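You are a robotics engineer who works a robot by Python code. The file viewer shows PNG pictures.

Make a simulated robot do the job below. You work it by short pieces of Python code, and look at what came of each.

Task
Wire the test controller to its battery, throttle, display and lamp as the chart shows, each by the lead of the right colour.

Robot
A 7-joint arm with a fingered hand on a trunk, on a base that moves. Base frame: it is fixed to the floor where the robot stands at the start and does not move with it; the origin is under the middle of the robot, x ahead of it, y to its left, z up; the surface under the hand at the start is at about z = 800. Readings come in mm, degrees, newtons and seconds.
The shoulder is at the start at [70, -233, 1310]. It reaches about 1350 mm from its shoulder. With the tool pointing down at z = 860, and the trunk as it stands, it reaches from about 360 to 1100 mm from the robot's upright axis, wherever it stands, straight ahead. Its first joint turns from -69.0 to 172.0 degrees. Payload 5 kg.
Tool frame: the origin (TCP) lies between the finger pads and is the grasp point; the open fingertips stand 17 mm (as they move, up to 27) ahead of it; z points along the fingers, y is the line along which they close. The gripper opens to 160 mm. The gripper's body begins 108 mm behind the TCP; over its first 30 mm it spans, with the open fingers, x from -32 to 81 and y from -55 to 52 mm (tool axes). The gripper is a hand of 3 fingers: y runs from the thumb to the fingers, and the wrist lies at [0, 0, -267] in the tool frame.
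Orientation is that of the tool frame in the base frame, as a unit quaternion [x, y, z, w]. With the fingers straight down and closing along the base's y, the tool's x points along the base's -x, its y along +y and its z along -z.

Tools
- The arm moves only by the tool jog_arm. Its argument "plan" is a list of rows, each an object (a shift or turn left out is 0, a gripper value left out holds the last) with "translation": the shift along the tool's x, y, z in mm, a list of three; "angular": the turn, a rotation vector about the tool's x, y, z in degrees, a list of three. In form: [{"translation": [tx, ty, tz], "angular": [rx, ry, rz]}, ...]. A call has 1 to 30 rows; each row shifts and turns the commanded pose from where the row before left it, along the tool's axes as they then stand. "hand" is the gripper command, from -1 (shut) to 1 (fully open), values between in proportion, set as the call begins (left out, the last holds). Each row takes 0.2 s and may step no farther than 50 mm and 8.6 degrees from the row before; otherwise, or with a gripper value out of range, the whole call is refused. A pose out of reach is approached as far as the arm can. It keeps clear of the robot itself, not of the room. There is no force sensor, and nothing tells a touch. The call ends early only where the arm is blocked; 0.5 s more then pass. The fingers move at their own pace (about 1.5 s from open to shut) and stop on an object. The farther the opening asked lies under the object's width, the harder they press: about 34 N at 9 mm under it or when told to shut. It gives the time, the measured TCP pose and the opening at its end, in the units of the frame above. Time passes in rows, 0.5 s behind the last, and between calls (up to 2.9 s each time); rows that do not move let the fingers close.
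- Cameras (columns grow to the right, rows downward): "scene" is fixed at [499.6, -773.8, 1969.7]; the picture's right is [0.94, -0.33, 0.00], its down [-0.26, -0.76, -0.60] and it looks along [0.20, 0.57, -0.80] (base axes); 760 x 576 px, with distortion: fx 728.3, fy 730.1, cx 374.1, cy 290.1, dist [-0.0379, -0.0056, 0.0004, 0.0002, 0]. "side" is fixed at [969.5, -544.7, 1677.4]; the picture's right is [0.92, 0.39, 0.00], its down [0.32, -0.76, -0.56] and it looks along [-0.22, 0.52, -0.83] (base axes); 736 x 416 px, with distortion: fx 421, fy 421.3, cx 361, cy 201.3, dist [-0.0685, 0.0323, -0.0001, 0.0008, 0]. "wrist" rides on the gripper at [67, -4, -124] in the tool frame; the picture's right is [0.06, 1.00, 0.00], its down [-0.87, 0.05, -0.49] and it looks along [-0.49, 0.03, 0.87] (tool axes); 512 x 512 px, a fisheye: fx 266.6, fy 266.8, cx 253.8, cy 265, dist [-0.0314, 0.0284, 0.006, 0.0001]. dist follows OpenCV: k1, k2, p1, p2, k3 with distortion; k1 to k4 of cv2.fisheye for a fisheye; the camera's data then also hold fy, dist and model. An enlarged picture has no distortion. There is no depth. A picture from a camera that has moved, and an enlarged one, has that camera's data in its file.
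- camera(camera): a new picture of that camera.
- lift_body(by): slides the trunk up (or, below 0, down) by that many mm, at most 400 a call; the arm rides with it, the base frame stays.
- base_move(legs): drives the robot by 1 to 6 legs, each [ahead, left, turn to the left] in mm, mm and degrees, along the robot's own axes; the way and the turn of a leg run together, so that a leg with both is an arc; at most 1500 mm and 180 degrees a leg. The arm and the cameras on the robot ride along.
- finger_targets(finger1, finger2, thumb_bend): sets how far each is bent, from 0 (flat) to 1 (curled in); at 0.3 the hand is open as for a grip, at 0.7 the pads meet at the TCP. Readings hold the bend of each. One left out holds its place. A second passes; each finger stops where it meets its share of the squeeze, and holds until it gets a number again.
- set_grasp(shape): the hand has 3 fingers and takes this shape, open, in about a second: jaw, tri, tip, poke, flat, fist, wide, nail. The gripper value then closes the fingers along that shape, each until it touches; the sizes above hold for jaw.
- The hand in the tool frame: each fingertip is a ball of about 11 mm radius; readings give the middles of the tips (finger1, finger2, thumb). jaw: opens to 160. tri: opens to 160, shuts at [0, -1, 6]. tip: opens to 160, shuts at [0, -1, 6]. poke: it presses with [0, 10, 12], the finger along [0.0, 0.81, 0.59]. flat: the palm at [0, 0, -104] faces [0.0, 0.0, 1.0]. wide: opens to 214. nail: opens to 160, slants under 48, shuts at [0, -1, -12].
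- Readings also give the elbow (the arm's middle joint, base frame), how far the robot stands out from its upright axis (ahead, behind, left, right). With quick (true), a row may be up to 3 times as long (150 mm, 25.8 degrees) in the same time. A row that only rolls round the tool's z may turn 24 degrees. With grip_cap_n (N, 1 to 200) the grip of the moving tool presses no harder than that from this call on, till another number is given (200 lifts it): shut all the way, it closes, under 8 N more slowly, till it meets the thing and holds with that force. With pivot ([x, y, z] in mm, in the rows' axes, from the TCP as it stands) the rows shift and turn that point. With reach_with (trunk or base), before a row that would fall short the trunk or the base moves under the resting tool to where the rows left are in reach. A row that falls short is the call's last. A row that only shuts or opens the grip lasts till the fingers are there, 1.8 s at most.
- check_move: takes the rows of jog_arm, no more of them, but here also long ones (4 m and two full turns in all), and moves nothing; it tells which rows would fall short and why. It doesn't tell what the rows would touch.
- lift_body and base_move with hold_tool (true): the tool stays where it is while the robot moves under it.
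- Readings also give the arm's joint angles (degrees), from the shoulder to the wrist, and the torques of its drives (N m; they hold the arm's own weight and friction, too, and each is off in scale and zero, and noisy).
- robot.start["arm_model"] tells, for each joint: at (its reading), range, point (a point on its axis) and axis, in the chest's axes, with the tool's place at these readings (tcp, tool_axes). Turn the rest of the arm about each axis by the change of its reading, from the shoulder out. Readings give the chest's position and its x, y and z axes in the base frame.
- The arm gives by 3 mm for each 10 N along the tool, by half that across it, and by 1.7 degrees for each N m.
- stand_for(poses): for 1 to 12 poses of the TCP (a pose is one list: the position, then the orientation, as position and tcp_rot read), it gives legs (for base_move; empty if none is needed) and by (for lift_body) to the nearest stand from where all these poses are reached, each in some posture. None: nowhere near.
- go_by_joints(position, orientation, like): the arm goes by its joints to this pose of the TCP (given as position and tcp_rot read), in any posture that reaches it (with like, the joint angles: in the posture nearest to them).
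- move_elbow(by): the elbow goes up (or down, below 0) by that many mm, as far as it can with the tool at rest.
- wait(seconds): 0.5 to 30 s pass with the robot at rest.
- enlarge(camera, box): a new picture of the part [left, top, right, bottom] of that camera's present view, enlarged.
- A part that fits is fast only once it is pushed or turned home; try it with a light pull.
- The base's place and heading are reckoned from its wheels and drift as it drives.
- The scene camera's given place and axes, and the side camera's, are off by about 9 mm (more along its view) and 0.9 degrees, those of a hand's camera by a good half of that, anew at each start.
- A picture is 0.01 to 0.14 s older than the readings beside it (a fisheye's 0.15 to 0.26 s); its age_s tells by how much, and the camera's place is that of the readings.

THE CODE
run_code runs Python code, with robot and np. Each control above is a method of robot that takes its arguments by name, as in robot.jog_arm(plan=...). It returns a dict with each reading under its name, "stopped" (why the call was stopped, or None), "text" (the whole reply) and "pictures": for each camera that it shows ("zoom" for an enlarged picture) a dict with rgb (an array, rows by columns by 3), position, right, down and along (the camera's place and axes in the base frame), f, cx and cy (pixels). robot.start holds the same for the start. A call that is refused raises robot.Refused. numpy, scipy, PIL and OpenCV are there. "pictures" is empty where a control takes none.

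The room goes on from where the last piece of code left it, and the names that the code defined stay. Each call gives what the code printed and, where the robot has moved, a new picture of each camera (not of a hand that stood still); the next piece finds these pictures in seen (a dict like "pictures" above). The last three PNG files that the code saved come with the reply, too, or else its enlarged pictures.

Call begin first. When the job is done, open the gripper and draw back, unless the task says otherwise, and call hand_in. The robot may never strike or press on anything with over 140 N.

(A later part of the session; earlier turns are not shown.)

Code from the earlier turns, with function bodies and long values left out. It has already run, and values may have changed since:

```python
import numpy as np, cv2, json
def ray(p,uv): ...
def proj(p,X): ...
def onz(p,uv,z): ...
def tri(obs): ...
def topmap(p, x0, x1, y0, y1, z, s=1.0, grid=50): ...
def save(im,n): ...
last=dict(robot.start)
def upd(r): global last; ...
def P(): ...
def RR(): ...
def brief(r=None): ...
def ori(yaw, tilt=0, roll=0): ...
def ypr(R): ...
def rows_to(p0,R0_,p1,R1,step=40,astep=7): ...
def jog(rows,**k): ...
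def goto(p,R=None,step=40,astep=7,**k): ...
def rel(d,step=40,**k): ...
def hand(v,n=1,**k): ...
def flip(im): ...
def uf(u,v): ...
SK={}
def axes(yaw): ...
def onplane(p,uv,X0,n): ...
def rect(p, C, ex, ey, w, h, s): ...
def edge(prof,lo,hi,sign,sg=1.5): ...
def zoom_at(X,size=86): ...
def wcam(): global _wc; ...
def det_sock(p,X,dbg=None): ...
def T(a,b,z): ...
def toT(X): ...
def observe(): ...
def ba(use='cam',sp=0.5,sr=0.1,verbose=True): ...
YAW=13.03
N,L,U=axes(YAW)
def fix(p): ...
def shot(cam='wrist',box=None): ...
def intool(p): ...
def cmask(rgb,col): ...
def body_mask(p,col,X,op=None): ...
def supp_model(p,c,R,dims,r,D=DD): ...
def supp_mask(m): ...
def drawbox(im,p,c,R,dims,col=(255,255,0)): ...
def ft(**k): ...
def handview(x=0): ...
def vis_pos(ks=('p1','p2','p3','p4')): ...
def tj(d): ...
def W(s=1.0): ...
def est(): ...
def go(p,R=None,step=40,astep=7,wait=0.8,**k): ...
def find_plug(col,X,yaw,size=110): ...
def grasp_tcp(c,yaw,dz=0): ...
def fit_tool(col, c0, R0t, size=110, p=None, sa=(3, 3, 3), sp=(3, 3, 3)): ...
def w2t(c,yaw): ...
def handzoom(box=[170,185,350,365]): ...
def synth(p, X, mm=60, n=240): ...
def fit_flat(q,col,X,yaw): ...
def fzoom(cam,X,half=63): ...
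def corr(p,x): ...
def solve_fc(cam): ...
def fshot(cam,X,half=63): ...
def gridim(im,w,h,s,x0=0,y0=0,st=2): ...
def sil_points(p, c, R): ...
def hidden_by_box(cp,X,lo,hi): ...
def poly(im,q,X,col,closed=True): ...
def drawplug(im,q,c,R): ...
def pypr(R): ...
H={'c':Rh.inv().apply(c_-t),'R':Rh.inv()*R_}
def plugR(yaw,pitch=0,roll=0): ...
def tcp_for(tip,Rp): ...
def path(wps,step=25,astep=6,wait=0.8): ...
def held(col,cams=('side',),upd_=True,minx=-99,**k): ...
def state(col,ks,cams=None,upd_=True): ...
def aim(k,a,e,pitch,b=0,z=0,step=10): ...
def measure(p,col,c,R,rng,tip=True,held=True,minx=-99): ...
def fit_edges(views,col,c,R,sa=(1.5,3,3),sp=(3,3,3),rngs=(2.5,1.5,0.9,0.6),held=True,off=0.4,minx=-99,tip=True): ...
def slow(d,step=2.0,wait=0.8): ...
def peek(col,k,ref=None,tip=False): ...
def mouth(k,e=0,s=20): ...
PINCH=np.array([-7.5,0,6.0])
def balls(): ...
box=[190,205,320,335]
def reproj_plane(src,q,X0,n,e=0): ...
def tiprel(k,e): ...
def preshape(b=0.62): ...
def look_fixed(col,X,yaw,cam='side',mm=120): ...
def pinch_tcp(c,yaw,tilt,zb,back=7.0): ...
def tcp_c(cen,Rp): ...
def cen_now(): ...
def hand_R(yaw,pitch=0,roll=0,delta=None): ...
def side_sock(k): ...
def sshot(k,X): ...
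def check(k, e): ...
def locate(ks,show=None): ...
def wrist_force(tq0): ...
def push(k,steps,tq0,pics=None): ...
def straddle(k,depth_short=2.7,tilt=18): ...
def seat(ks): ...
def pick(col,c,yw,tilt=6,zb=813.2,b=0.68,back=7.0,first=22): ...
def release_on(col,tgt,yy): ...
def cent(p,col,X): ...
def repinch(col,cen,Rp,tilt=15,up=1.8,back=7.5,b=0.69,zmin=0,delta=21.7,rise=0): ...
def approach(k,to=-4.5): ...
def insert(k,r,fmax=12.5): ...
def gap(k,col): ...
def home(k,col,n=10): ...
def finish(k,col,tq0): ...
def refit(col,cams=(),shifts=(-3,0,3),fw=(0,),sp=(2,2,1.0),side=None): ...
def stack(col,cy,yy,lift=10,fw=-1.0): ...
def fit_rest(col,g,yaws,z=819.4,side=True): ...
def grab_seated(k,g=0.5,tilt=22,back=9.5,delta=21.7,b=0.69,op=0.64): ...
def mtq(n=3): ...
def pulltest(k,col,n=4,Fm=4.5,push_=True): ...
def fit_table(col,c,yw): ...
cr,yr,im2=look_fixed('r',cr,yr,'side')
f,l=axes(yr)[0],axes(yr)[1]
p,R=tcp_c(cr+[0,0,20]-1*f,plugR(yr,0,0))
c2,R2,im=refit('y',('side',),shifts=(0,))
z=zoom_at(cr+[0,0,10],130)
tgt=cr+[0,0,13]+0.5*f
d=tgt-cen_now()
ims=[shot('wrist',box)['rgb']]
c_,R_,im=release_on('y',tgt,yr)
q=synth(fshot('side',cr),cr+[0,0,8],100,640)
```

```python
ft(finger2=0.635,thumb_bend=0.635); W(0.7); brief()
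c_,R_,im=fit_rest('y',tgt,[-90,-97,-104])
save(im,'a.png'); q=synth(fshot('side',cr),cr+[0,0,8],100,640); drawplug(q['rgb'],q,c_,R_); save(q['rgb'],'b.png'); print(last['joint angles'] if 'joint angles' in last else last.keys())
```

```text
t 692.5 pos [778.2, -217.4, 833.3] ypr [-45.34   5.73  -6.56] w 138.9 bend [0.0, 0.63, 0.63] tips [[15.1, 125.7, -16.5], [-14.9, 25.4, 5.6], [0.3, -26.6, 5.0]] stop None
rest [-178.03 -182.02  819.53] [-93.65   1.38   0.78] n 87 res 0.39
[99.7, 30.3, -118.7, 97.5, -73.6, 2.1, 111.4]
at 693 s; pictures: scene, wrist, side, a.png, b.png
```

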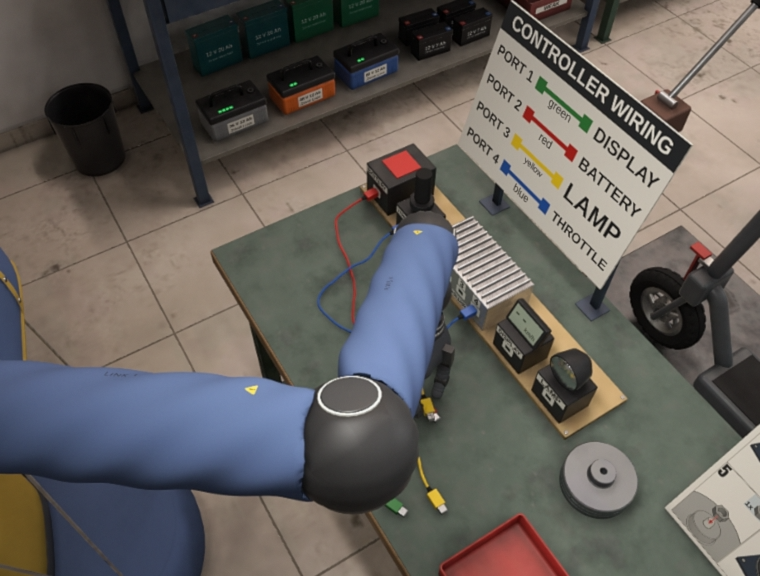

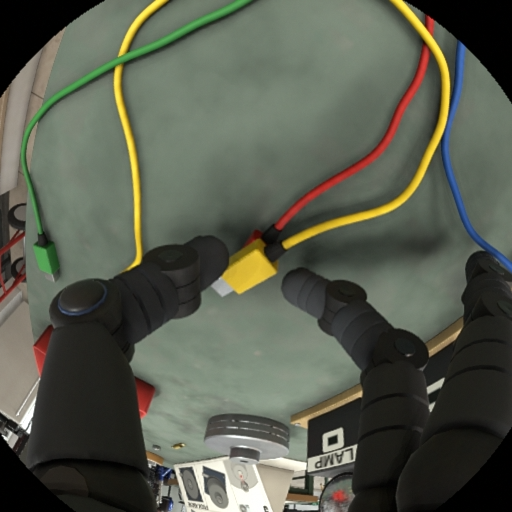

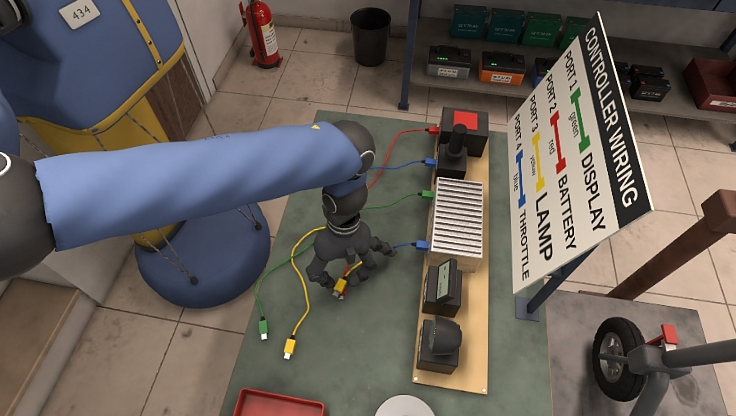

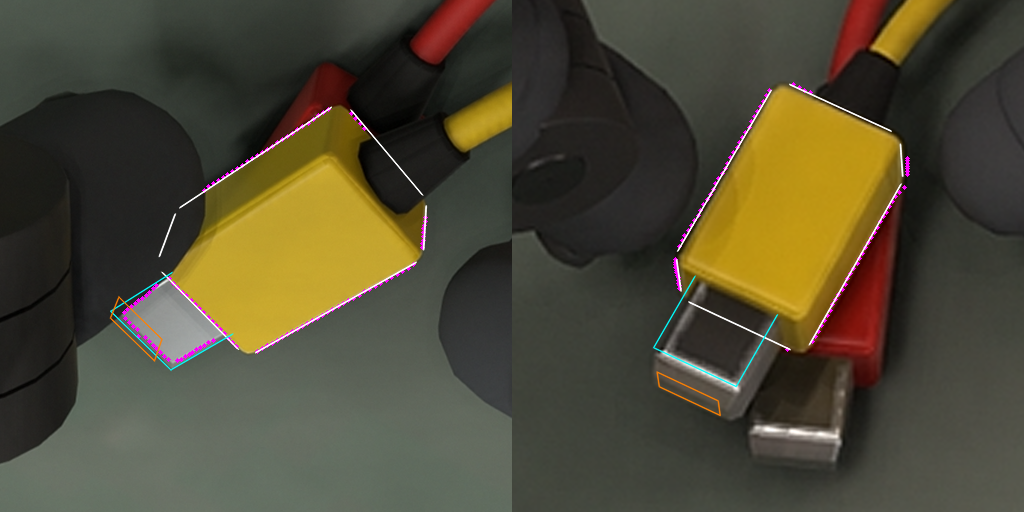

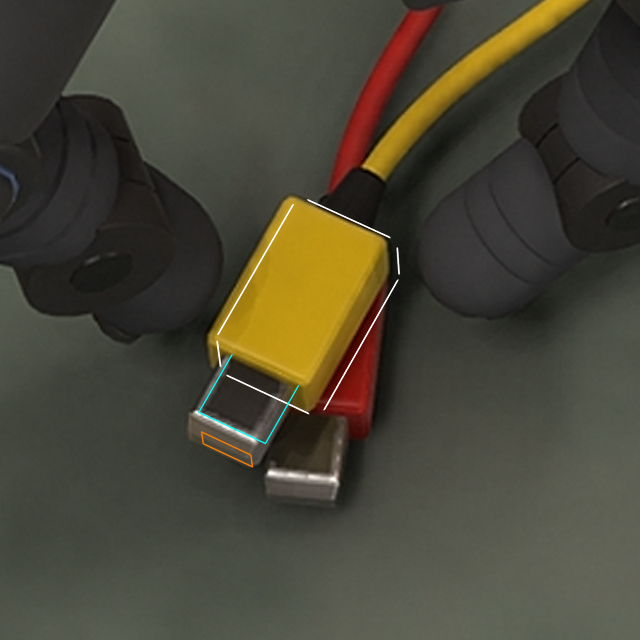

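```python
print([j['range'] for j in robot.start['arm_model']['joints']] if 'joints' in robot.start['arm_model'] else robot.start['arm_model'])
Rp=plugR(pypr(R_)[0]); cen=c_.copy(); cen[2]=819.4
ims=repinch('y',cen,Rp,tilt=15,up=1.5,back=7.0,b=0.69,rise=5)
print('f1',toT(balls()[0]))
slow(10*U,2.5); brief()
c2,R2,im=refit('y',('side',))
save(np.hstack(ims),'a.png'); save(im,'b.png')
```

```text
{'at': [113.45, 1.18, -101.7, 96.76, -76.12, 21.77, 95.84], 'range': [[-66.0, 170.0], [-23.0, 147.0], [-147.0, 147.0], [2.0, 144.0], [-84.0, 84.0], [-115.0, 115.0], [-172.0, 172.0]], 'point': [[63.8, -143.9, 1.0], [63.8, -231.9, 1.1], [218.0, -235.3, 68.9], [581.6, -206.3, 220.3], [612.7, 210.6, 139.3], [648.2, 214.0, 52.1], [648.7, 213.9, -2.9]], 'axis': [[0.0, -1.0, 0.001], [0.4023, -0.0009, -0.9155], [0.9153, -0.0202, 0.4023], [-0.3902, 0.2036, 0.8979], [0.9207, 0.095, 0.3785], [-0.1017, 0.9948, -0.0025], [0.0084, -0.0017, -1.0]], 'slides': [False, False, False, False, False, False, False], 'tcp': [650.5, 213.5, -214.6], 'tool_axes': [[-1.0, 0.0001, -0.0084], [0.0001, 1.0, -0.0017], [0.0084, -0.0017, -1.0]]}
refit [ 0.51 -1.02  0.15 -0.02 -0.26  0.01] 0.13204568142894157
move [ 0.08 -0.08 -3.39]
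t 704.7 pos [781.7, -212.4, 825.3] ypr [-71.06  14.62  -4.27] w 128.0 bend [0.0, 0.66, 0.69] tips [[15.1, 125.7, -16.5], [-15.2, 15.7, 8.8], [-0.9, -15.1, 4.6]] stop None
balls-axis [0.09 2.72] [59.52, -6.68, 12.86, -3.95, -0.35, -0.03, -0.42]
f1 [ -52.11 -136.56  828.51]
t 707.1 pos [779.7, -212.4, 833.5] ypr [-71.08  14.55  -4.18] w 127.7 bend [0.0, 0.66, 0.69] tips [[15.1, 125.7, -16.5], [-15.2, 15.7, 8.8], [0.5, -14.0, 4.6]] stop None
held: cen [-177.41 -180.47  827.26] ypr [-101.22    0.37   -4.85] in tool [-13.27  -0.28   9.58] n 41 res 0.32
at 707 s; pictures: scene, wrist, side, a.png, b.png
```

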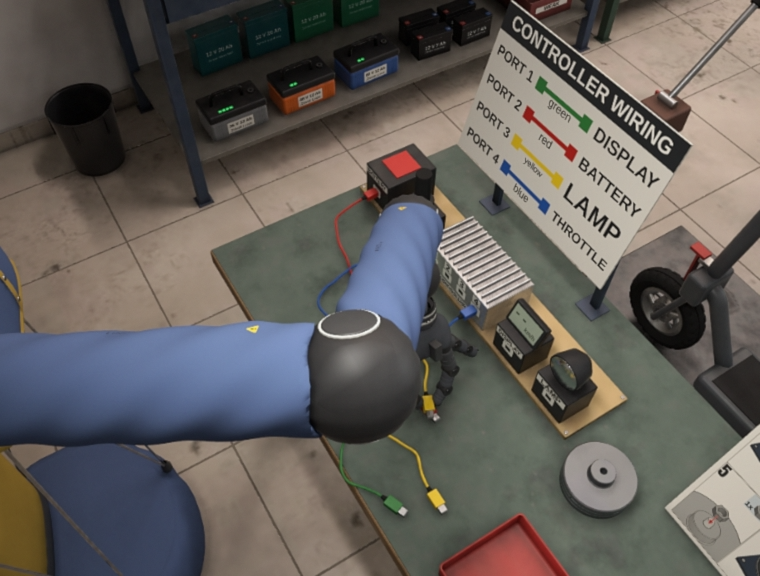

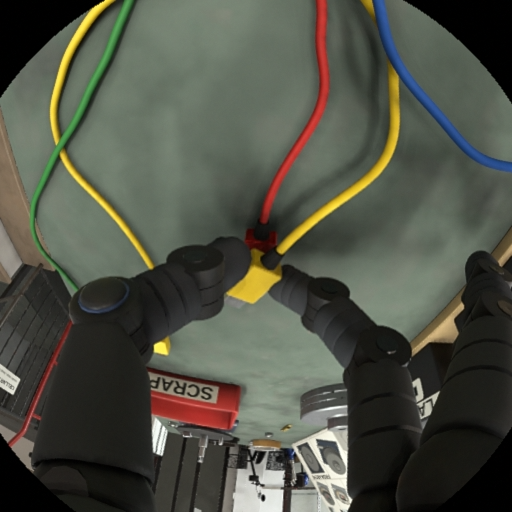

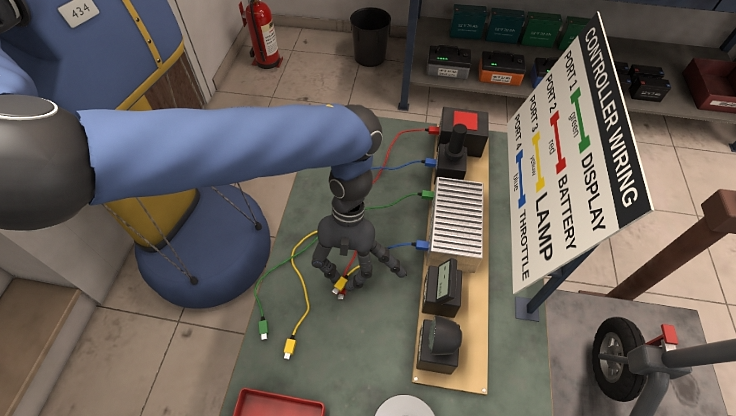

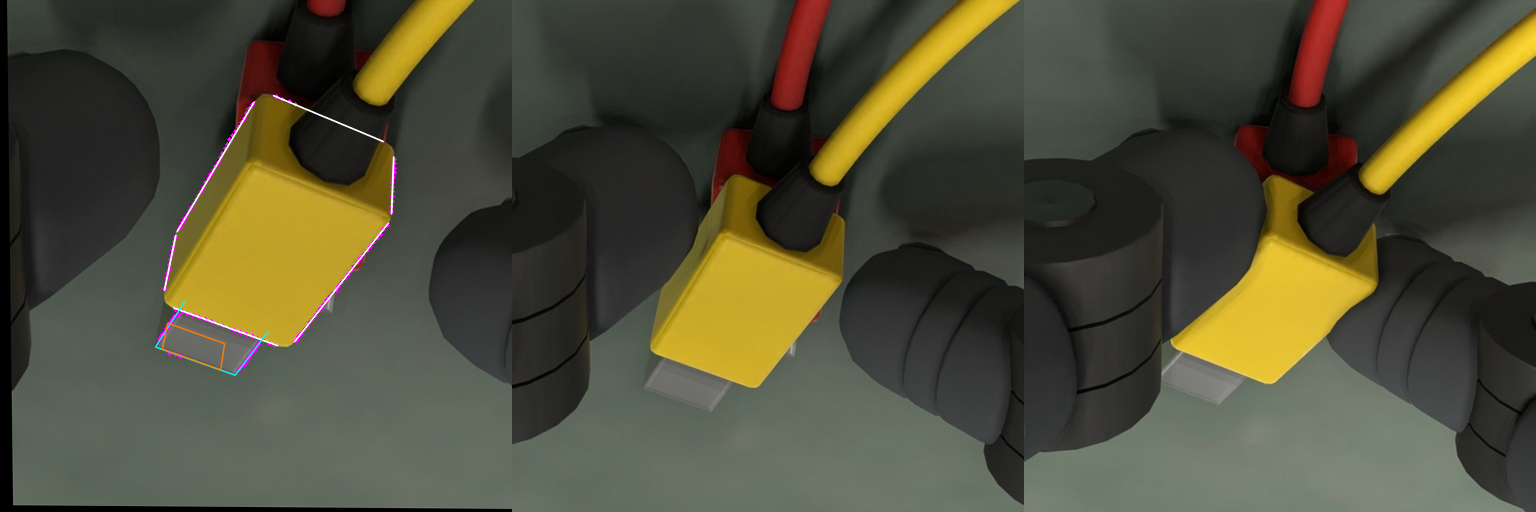

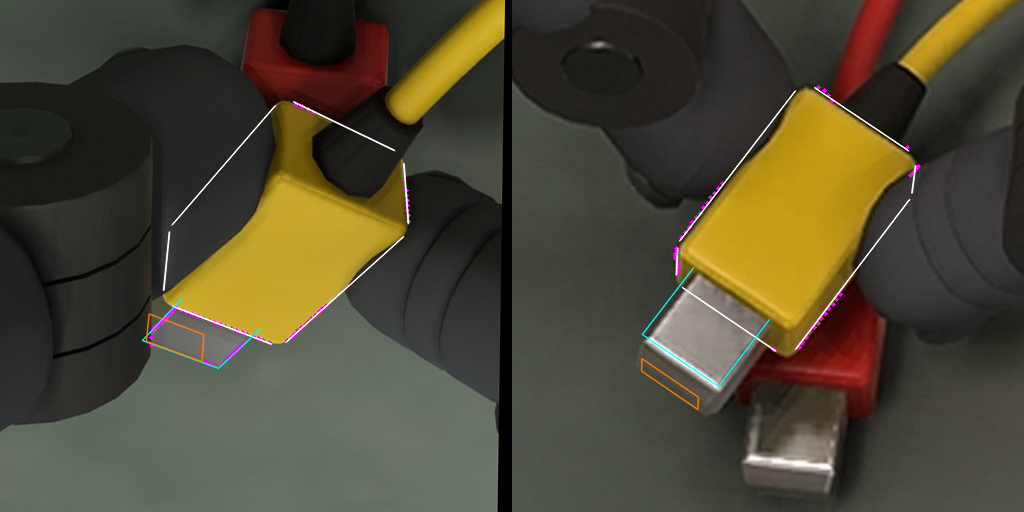

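```python
k='p3'; col='y'
wps=[tcp_c(T(-172,-168,850),plugR(-92,0,-4)),tcp_c(T(-155,-135,868),plugR(-60,0,-3)),tcp_c(T(-125,-85,874),plugR(-25,0,-1))]
path(wps,step=10,astep=4); brief(); c2,R2,im0=refit('y',(),shifts=(0,))
wps=[tcp_c(T(-90,-38,872),plugR(3)),tcp_for(SK[k]-30*N+2*U,plugR(YAW))]
path(wps,step=10,astep=4); brief()
c2,R2,im=refit('y',('side',))
e=locate([k]); print(e); im2=check(k,e)
save(np.hstack([im0,im]),'a.png'); save(im2,'b.png')
```

```text
t 712.6 pos [798.8, -124.1, 881.0] ypr [ 3.97 16.22 -0.22] w 127.6 bend [0.0, 0.66, 0.68] tips [[15.1, 125.7, -16.5], [-15.0, 17.1, 8.8], [0.5, -14.0, 4.6]] stop None
held: cen [-123.04  -86.05  876.17] ypr [-26.03  -0.17  -1.16] in tool [-13.76  -0.01   9.79] n 32 res 0.27
t 716.4 pos [854.2, -55.2, 856.8] ypr [42.64 17.06  0.38] w 127.6 bend [0.0, 0.66, 0.68] tips [[15.1, 125.7, -16.5], [-15.0, 17.1, 8.8], [0.5, -14.0, 4.6]] stop None
held: cen [-55.73 -21.72 851.19] ypr [12.7   0.74 -0.62] in tool [-13.85   0.02  10.01] n 41 res 0.47
   p3 ok hole -0.49 -0.19 bezel -0.46 -0.23
[ 0.15 -0.44 -0.21]
tip rel [-29.67   0.62   1.25] [-0.33  0.74 -0.62]
at 716 s; pictures: scene, wrist, side, a.png, b.png
```

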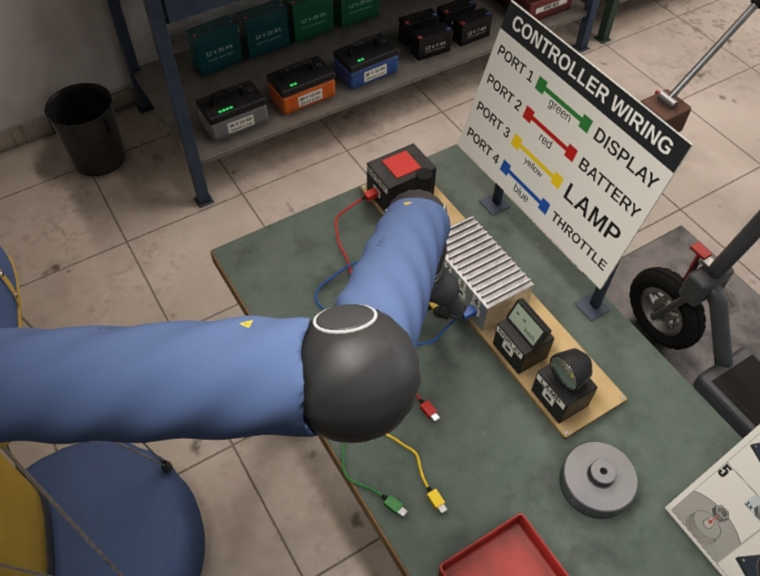

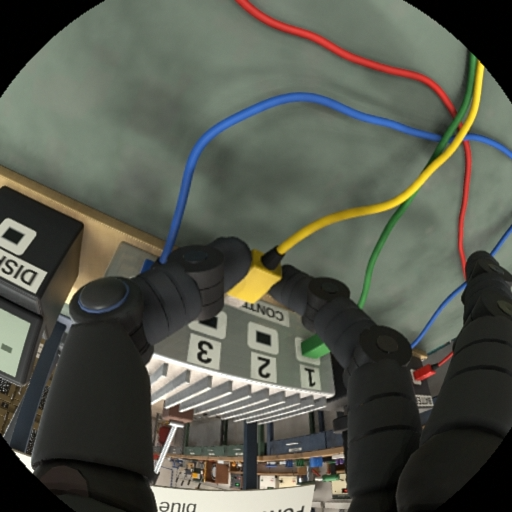

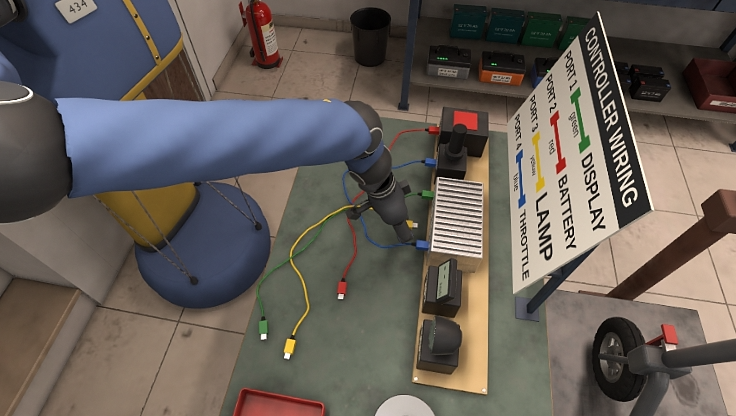

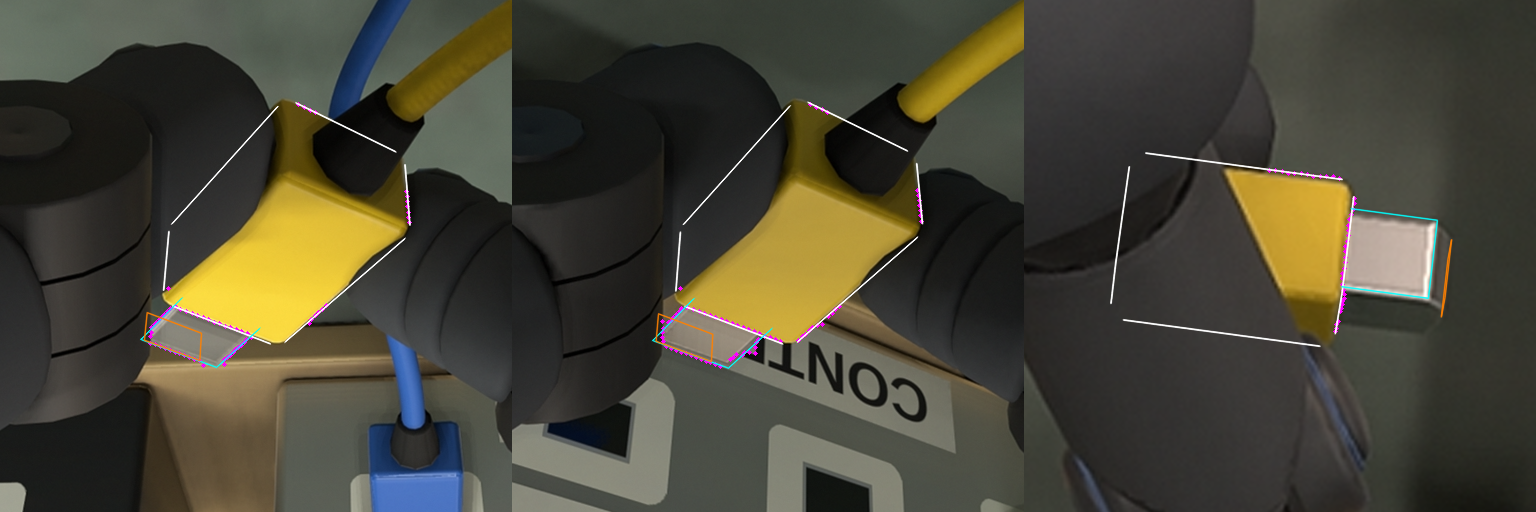

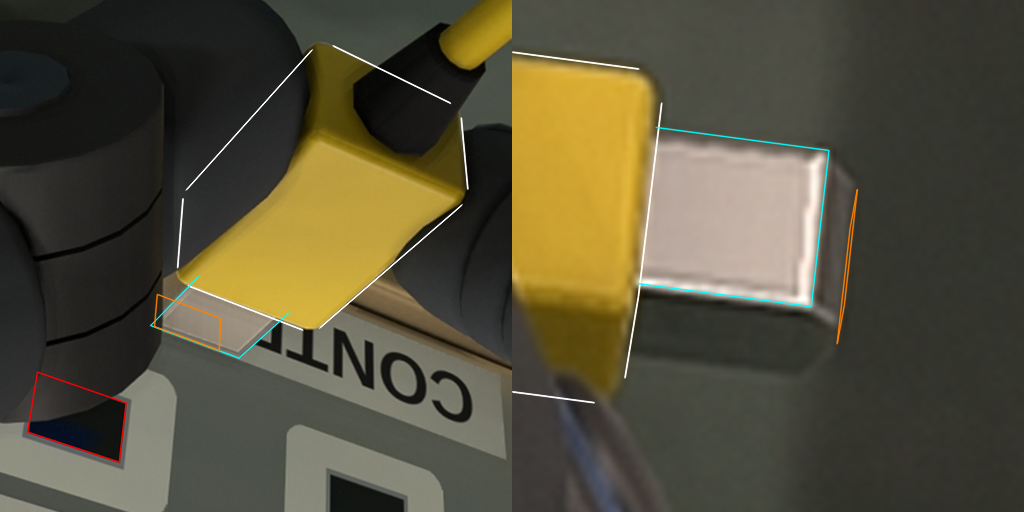

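```python
r,im=approach(k); print(r); brief(); print(last['joint torques']); save(im,'a.png')
```

```text
p3 ok hole -0.49 -0.19 bezel -0.46 -0.23
rel [-29.67   0.62   1.25]
   p3 ok hole 0.00 -0.27 bezel 0.07 -0.28
rel [-11.98  -0.16  -0.36]
   p3 ok hole -0.25 0.22 bezel -0.17 0.20
tip rel [-4.38 -0.16 -0.26] [-0.44  0.71 -0.53]
[-4.38 -0.16 -0.26]
t 720.6 pos [878.5, -50.9, 854.1] ypr [42.53 17.07  0.4 ] w 127.6 bend [0.0, 0.66, 0.68] tips [[15.1, 125.7, -16.5], [-15.0, 17.1, 8.8], [0.5, -14.0, 4.6]] stop None
[63.06, -5.3, 13.85, -5.93, 1.64, -0.07, -0.18]
at 721 s; pictures: scene, wrist, side, a.png
```

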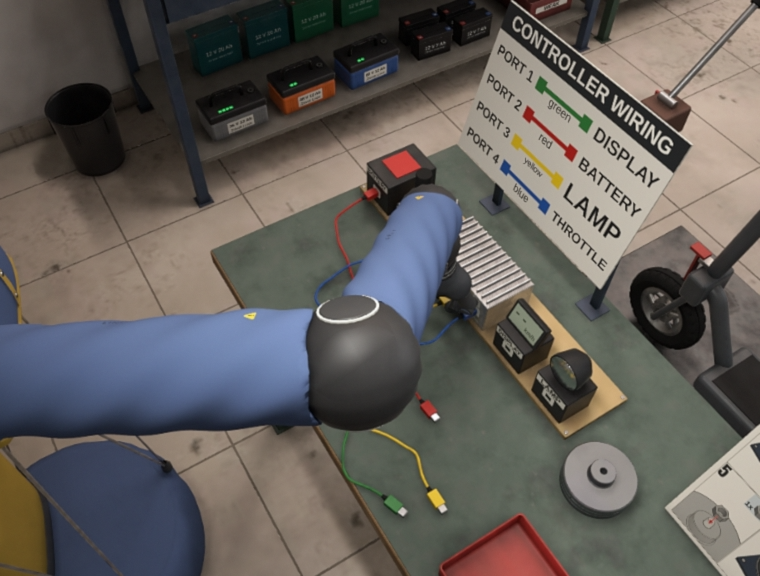

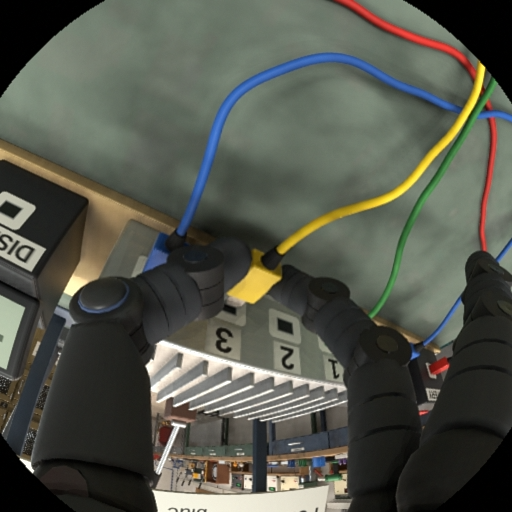

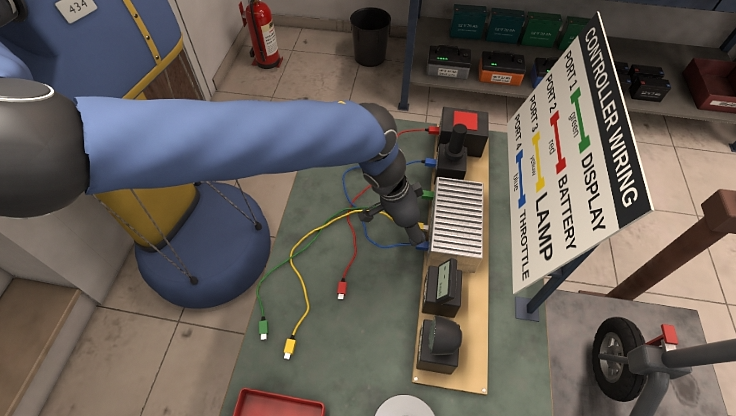

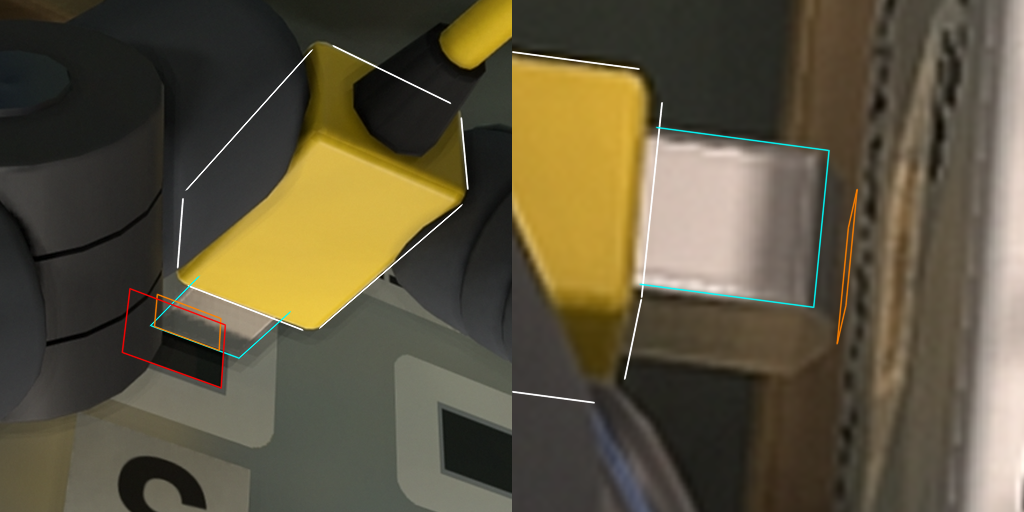

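```python
tq0,pics=insert(k,r); brief(); print('gap',gap(k,col))
save(np.hstack([cv2.resize(p,(256,256)) for p in pics]),'a.png'); save(np.hstack(seat([k])),'b.png'); save(mouth(k),'c.png')
```

```text
step 2.5 tip(nominal) [1.25 0.23 0.04] F~0.2 tq [1.8, 0.04, -0.04] tips [[-15.0, 17.1, 8.8], [0.5, -14.0, 4.6]]
step 2.5 tip(nominal) [ 3.68 -0.21  0.65] F~3.6 tq [2.64, -0.41, -0.1] tips [[-15.0, 17.1, 8.8], [0.2, -14.4, 3.8]]
step 2.5 tip(nominal) [ 5.71 -0.34 -0.07] F~3.2 tq [2.54, -0.4, -0.1] tips [[-15.0, 17.1, 8.8], [0.2, -14.4, 3.8]]
step 1.8 tip(nominal) [7.67 0.51 0.19] F~5.5 tq [2.97, -0.87, -0.29] tips [[-15.0, 17.1, 8.8], [0.2, -14.4, 3.8]]
step 1.8 tip(nominal) [8.21 0.2  0.35] F~7.2 tq [3.22, -1.28, -0.17] tips [[-15.1, 18.5, 9.0], [-0.4, -13.0, 3.6]]
step 1.8 tip(nominal) [ 8.91 -0.67 -0.92] F~8.9 tq [3.72, -1.39, 0.02] tips [[-15.1, 18.5, 9.0], [-0.4, -13.0, 3.6]]
step 1.8 tip(nominal) [10.08 -1.08 -1.05] F~13.5 tq [4.88, -1.9, -0.06] tips [[-15.1, 18.5, 9.0], [-0.1, -12.6, 4.2]]
t 731.8 pos [894.3, -48.7, 854.4] ypr [42.83 16.78  0.59] w 125.3 bend [0.0, 0.65, 0.69] tips [[15.1, 125.7, -16.5], [-15.1, 18.5, 9.0], [-0.1, -12.6, 4.2]] stop None
gap 4.592305310501417
at 732 s; pictures: scene, wrist, side, a.png, b.png, c.png
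```

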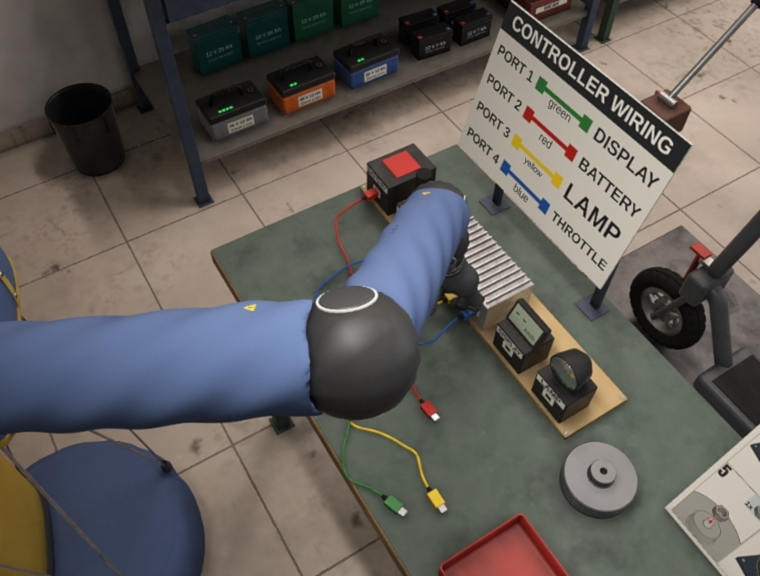

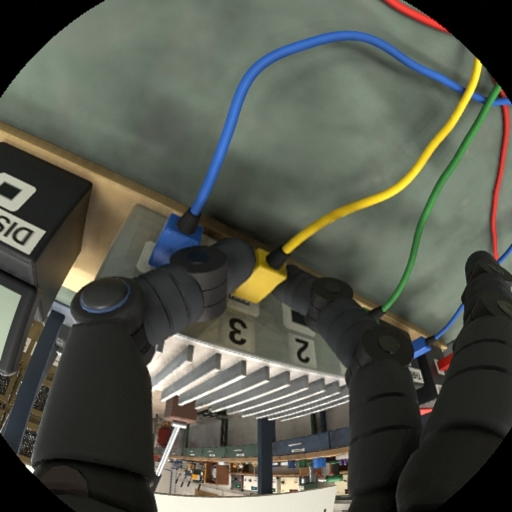

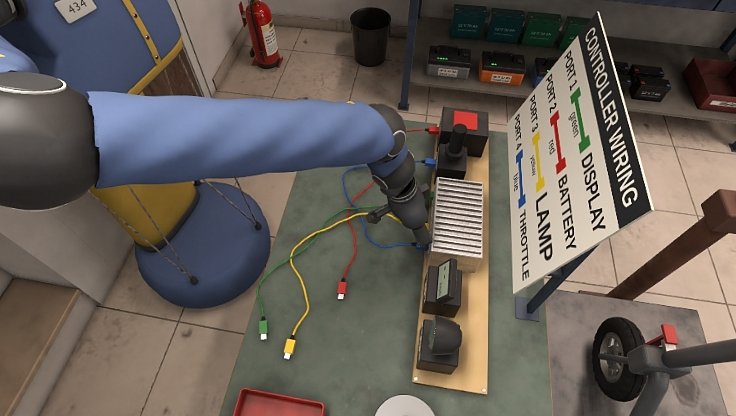

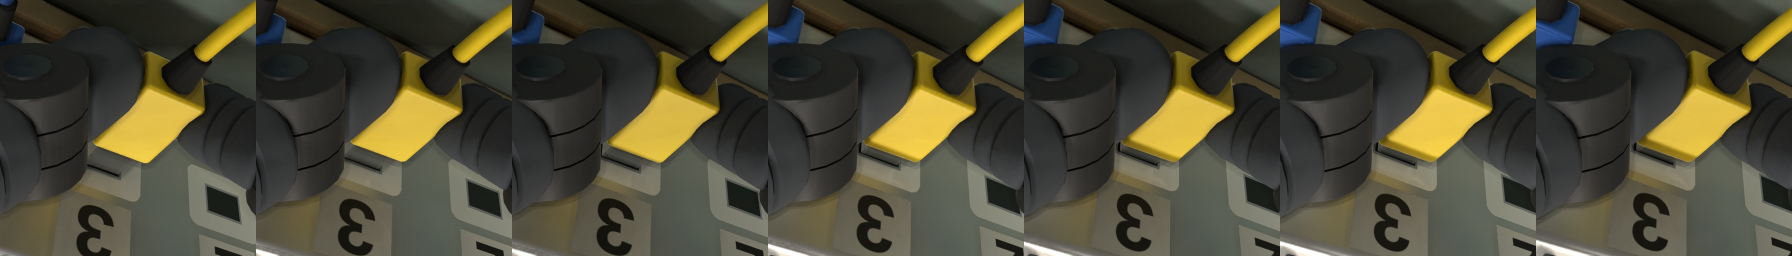

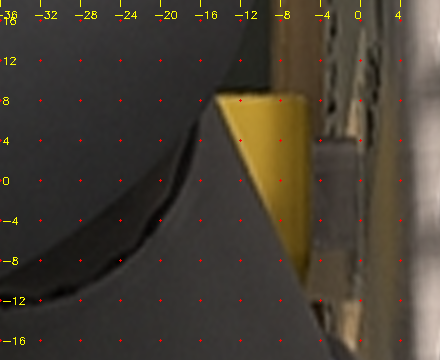

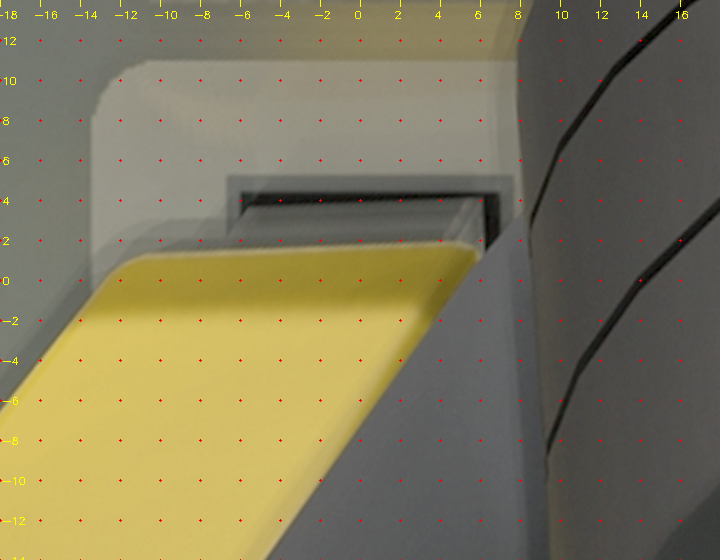

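```python
def regrab(k,col,g,tilt=24,back=9.0,delta=23,b=0.69,op=(0.652,0.656),up=0.8):
    ft(finger2=op[0],thumb_bend=op[1]); brief()
    R=hand_R(YAW,tilt,0,delta); cen=SK[k]-(14+g)*N; pc=cen-back*N-0.3*L+up*U
    t,Rh=est(); slow(-3*N,3,0.5)
    go(pc-2*N-R.apply(PINCH),R,step=3,astep=2)
    e=locate([k]); t,Rh=est(); slow(pc-e-(t+Rh.apply(PINCH)))
    t,Rh=est(); H.update(c=Rh.inv().apply(cen-t),R=Rh.inv()*plugR(YAW))
    print((toT(balls()[1:])-toT(SK[k])).round(1).tolist(),last['joint torques'][4:])
    ims=[shot('wrist',box)['rgb']]
    ft(finger2=0.668,thumb_bend=0.668); ft(finger2=b,thumb_bend=b); W(0.6); print((toT(balls()[1:])-toT(SK[k])).round(1).tolist(),last['joint torques'][4:]); ims.append(shot('wrist',box)['rgb'])
    return ims
slow(-4*N,2,0.5); print(last['joint torques'][4:])
ims=regrab(k,col,4.6); print('gap',gap(k,col))
save(np.hstack(ims),'a.png'); save(np.hstack(seat([k])),'b.png')
```

```text
[2.74, -0.28, 0.0]
t 734.2 pos [892.0, -45.1, 858.8] ypr [42.9  17.21  0.41] w 137.3 bend [0.0, 0.65, 0.63] tips [[15.1, 125.7, -16.5], [-14.1, 20.9, 5.2], [0.0, -24.0, 3.4]] stop None
   p3 BAD hole 2.68 -0.29 bezel -0.31 -0.30
[[-30.4, 21.3, -0.0], [-24.3, -27.3, -0.9]] [0.18, -0.98, -0.38]
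[[-27.7, 16.2, -3.1], [-30.8, -18.7, -1.6]] [0.84, -0.51, -0.16]
gap 5.203389931653486
at 743 s; pictures: scene, wrist, side, a.png, b.png
```

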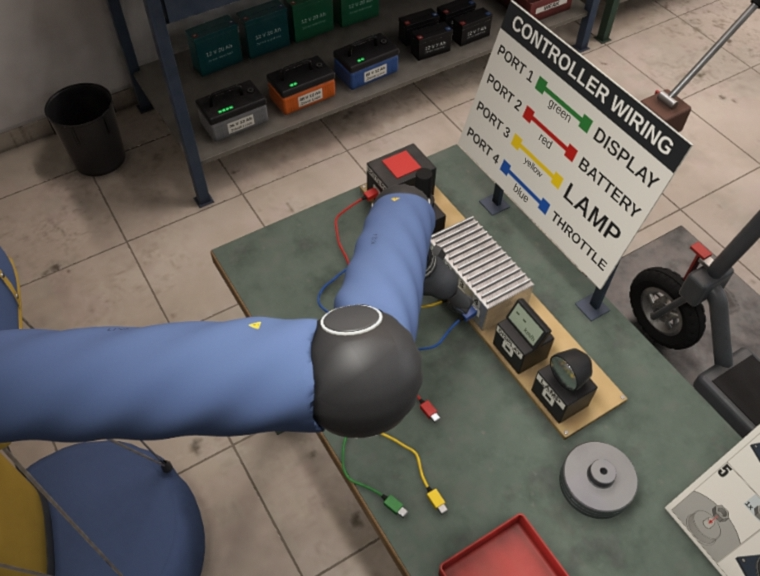

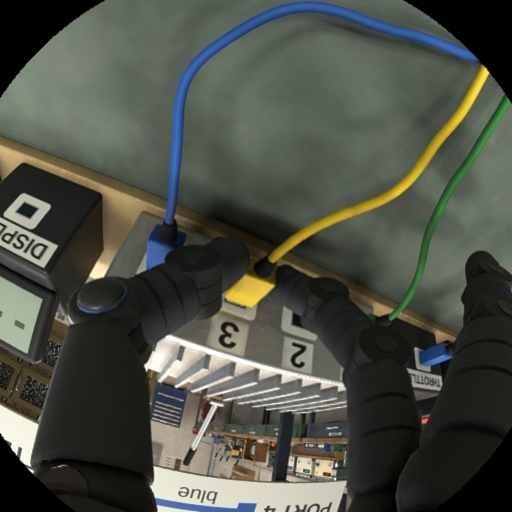

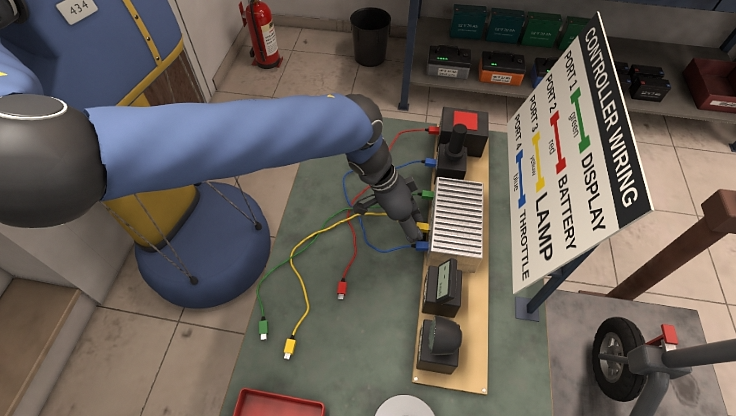

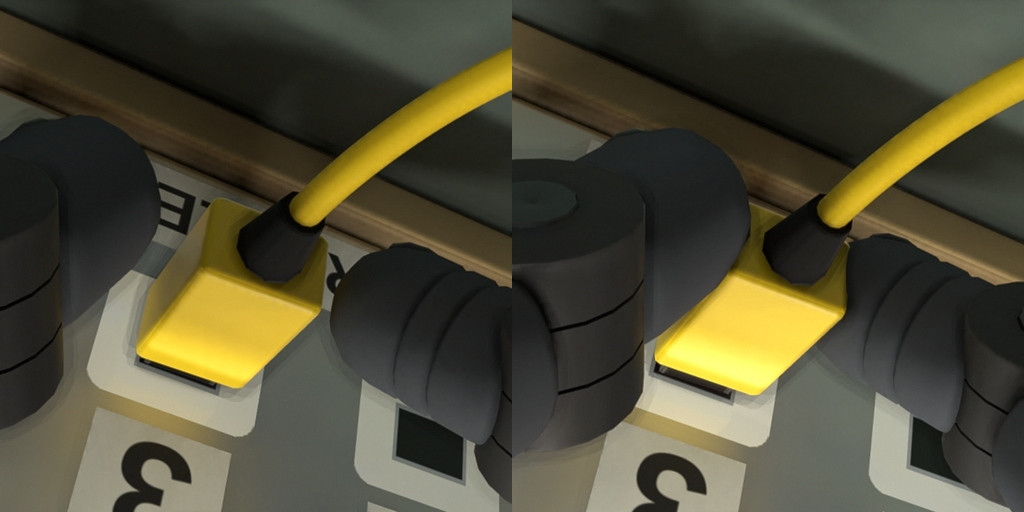

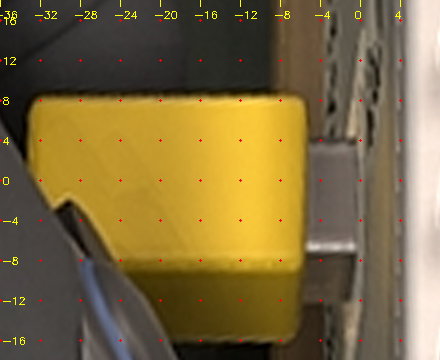

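```python
def shove(k,col,n=8,Fm=15,st=1.5):
    tq0=mtq(2); ims=[]; g1=None
    for i in range(n):
        slow(st*N,st,0.5); tq=mtq(1); F=np.hypot(*(tq[4:6]-tq0[4:6]))/0.27; g=gap(k,col)
        print('push',i,'F %.1f'%F,'gap %.2f'%g,(toT(balls()[1:])-toT(SK[k])).round(1).tolist(),(tq-tq0).round(2)[4:]); ims+=seat([k])
        if F>Fm or (g<1.5 and F>10): break
    return tq0,ims
slow(0.8*U,1,0.5)
tq0,ims=shove(k,col)
save(np.hstack(ims[-4:]),'b.png'); save(shot('wrist',box)['rgb'],'a.png')
```

```text
push 0 F 5.3 gap 4.61 [[-27.2, 17.0, -1.8], [-30.3, -17.7, 1.5]] [ 1.2  -0.75 -0.1 ]
push 1 F 6.0 gap 4.72 [[-27.0, 16.8, -2.2], [-30.0, -17.8, 1.1]] [ 1.28 -1.    0.18]
push 2 F 10.7 gap 4.50 [[-26.4, 16.7, -2.9], [-29.2, -17.5, -0.3]] [ 2.48 -1.51  0.11]
push 3 F 13.6 gap 4.42 [[-25.9, 16.2, -3.1], [-28.9, -18.1, -0.5]] [ 3.24 -1.75  0.12]
push 4 F 16.4 gap 4.35 [[-25.3, 17.4, -4.3], [-28.1, -17.4, -1.3]] [ 3.86 -2.17 -0.03]
at 752 s; pictures: scene, wrist, side, b.png, a.png
```

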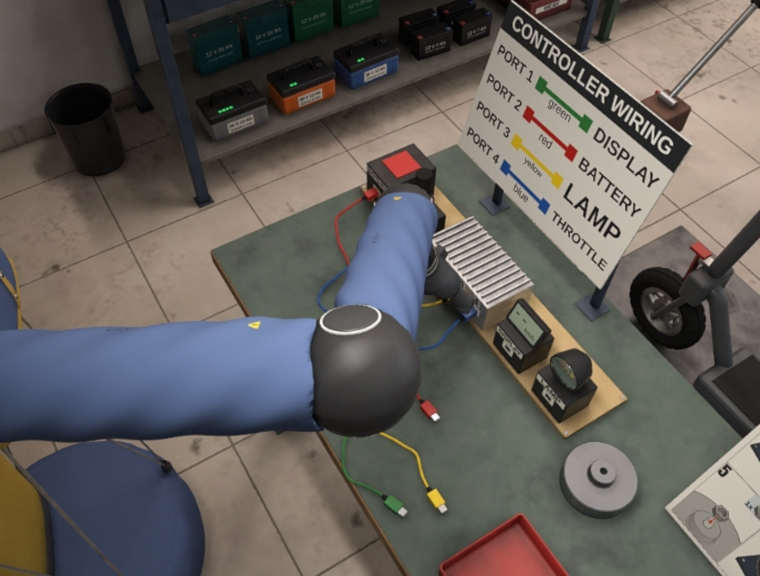

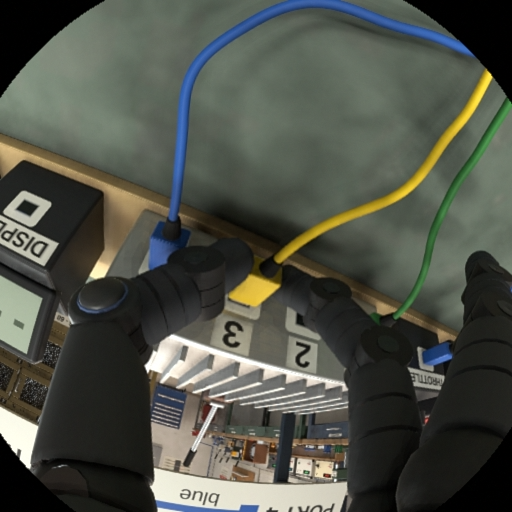

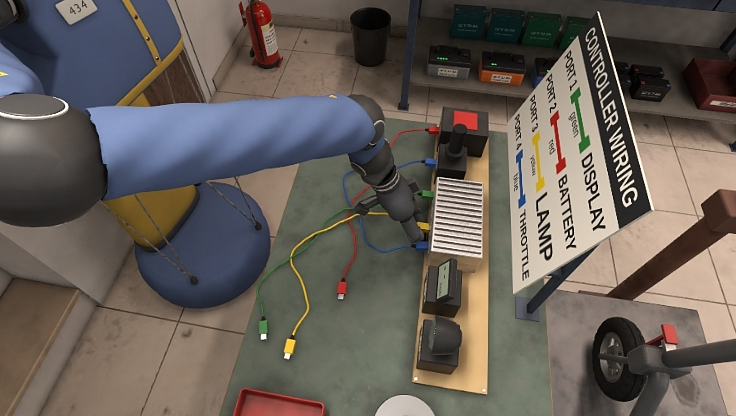

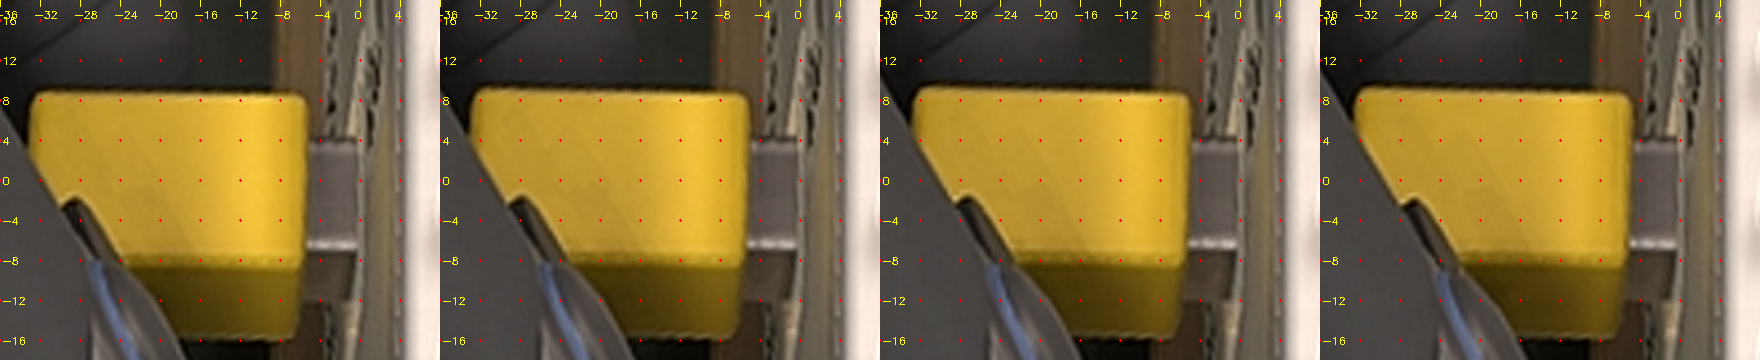

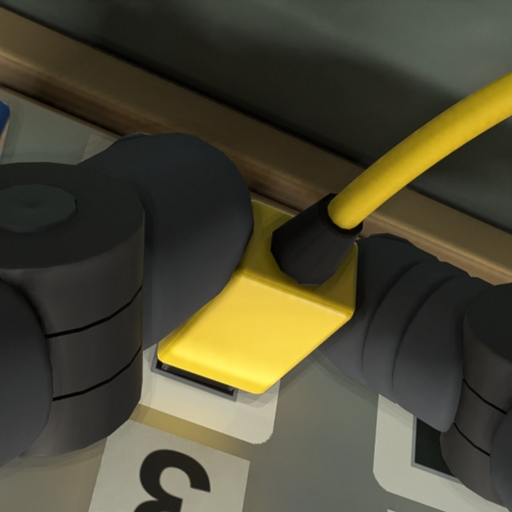

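```python
ims=[]
def wig(d):
    slow(d,1,0.5); tq=mtq(1); F=np.hypot(*(tq[4:6]-tq0[4:6]))/0.27; g=gap(k,col)
    print('F %.1f'%F,'gap %.2f'%g,(toT(balls()[1:])-toT(SK[k])).round(1).tolist(),(tq-tq0).round(2)); ims.extend(seat([k])); return g
for i in range(3):
    g=wig(1.5*U)
    if g<2: break
save(np.hstack(ims[-4:]),'b.png'); save(shot('wrist',box)['rgb'],'a.png')
```

```text
F 15.2 gap 3.70 [[-25.0, 17.0, -1.8], [-27.8, -18.2, 2.0]] [ 7.8  -1.53  7.75 -5.17  3.58 -2.02  0.04]
F 15.9 gap 3.18 [[-25.1, 17.3, -2.0], [-27.8, -17.9, 1.9]] [ 9.69 -1.21  6.85 -3.93  3.7  -2.17  0.08]
F 15.9 gap 2.24 [[-24.1, 17.3, -0.5], [-26.8, -17.9, 3.3]] [11.47 -0.02  7.92 -3.88  3.62 -2.32  0.2 ]
at 757 s; pictures: scene, wrist, side, b.png, a.png
```

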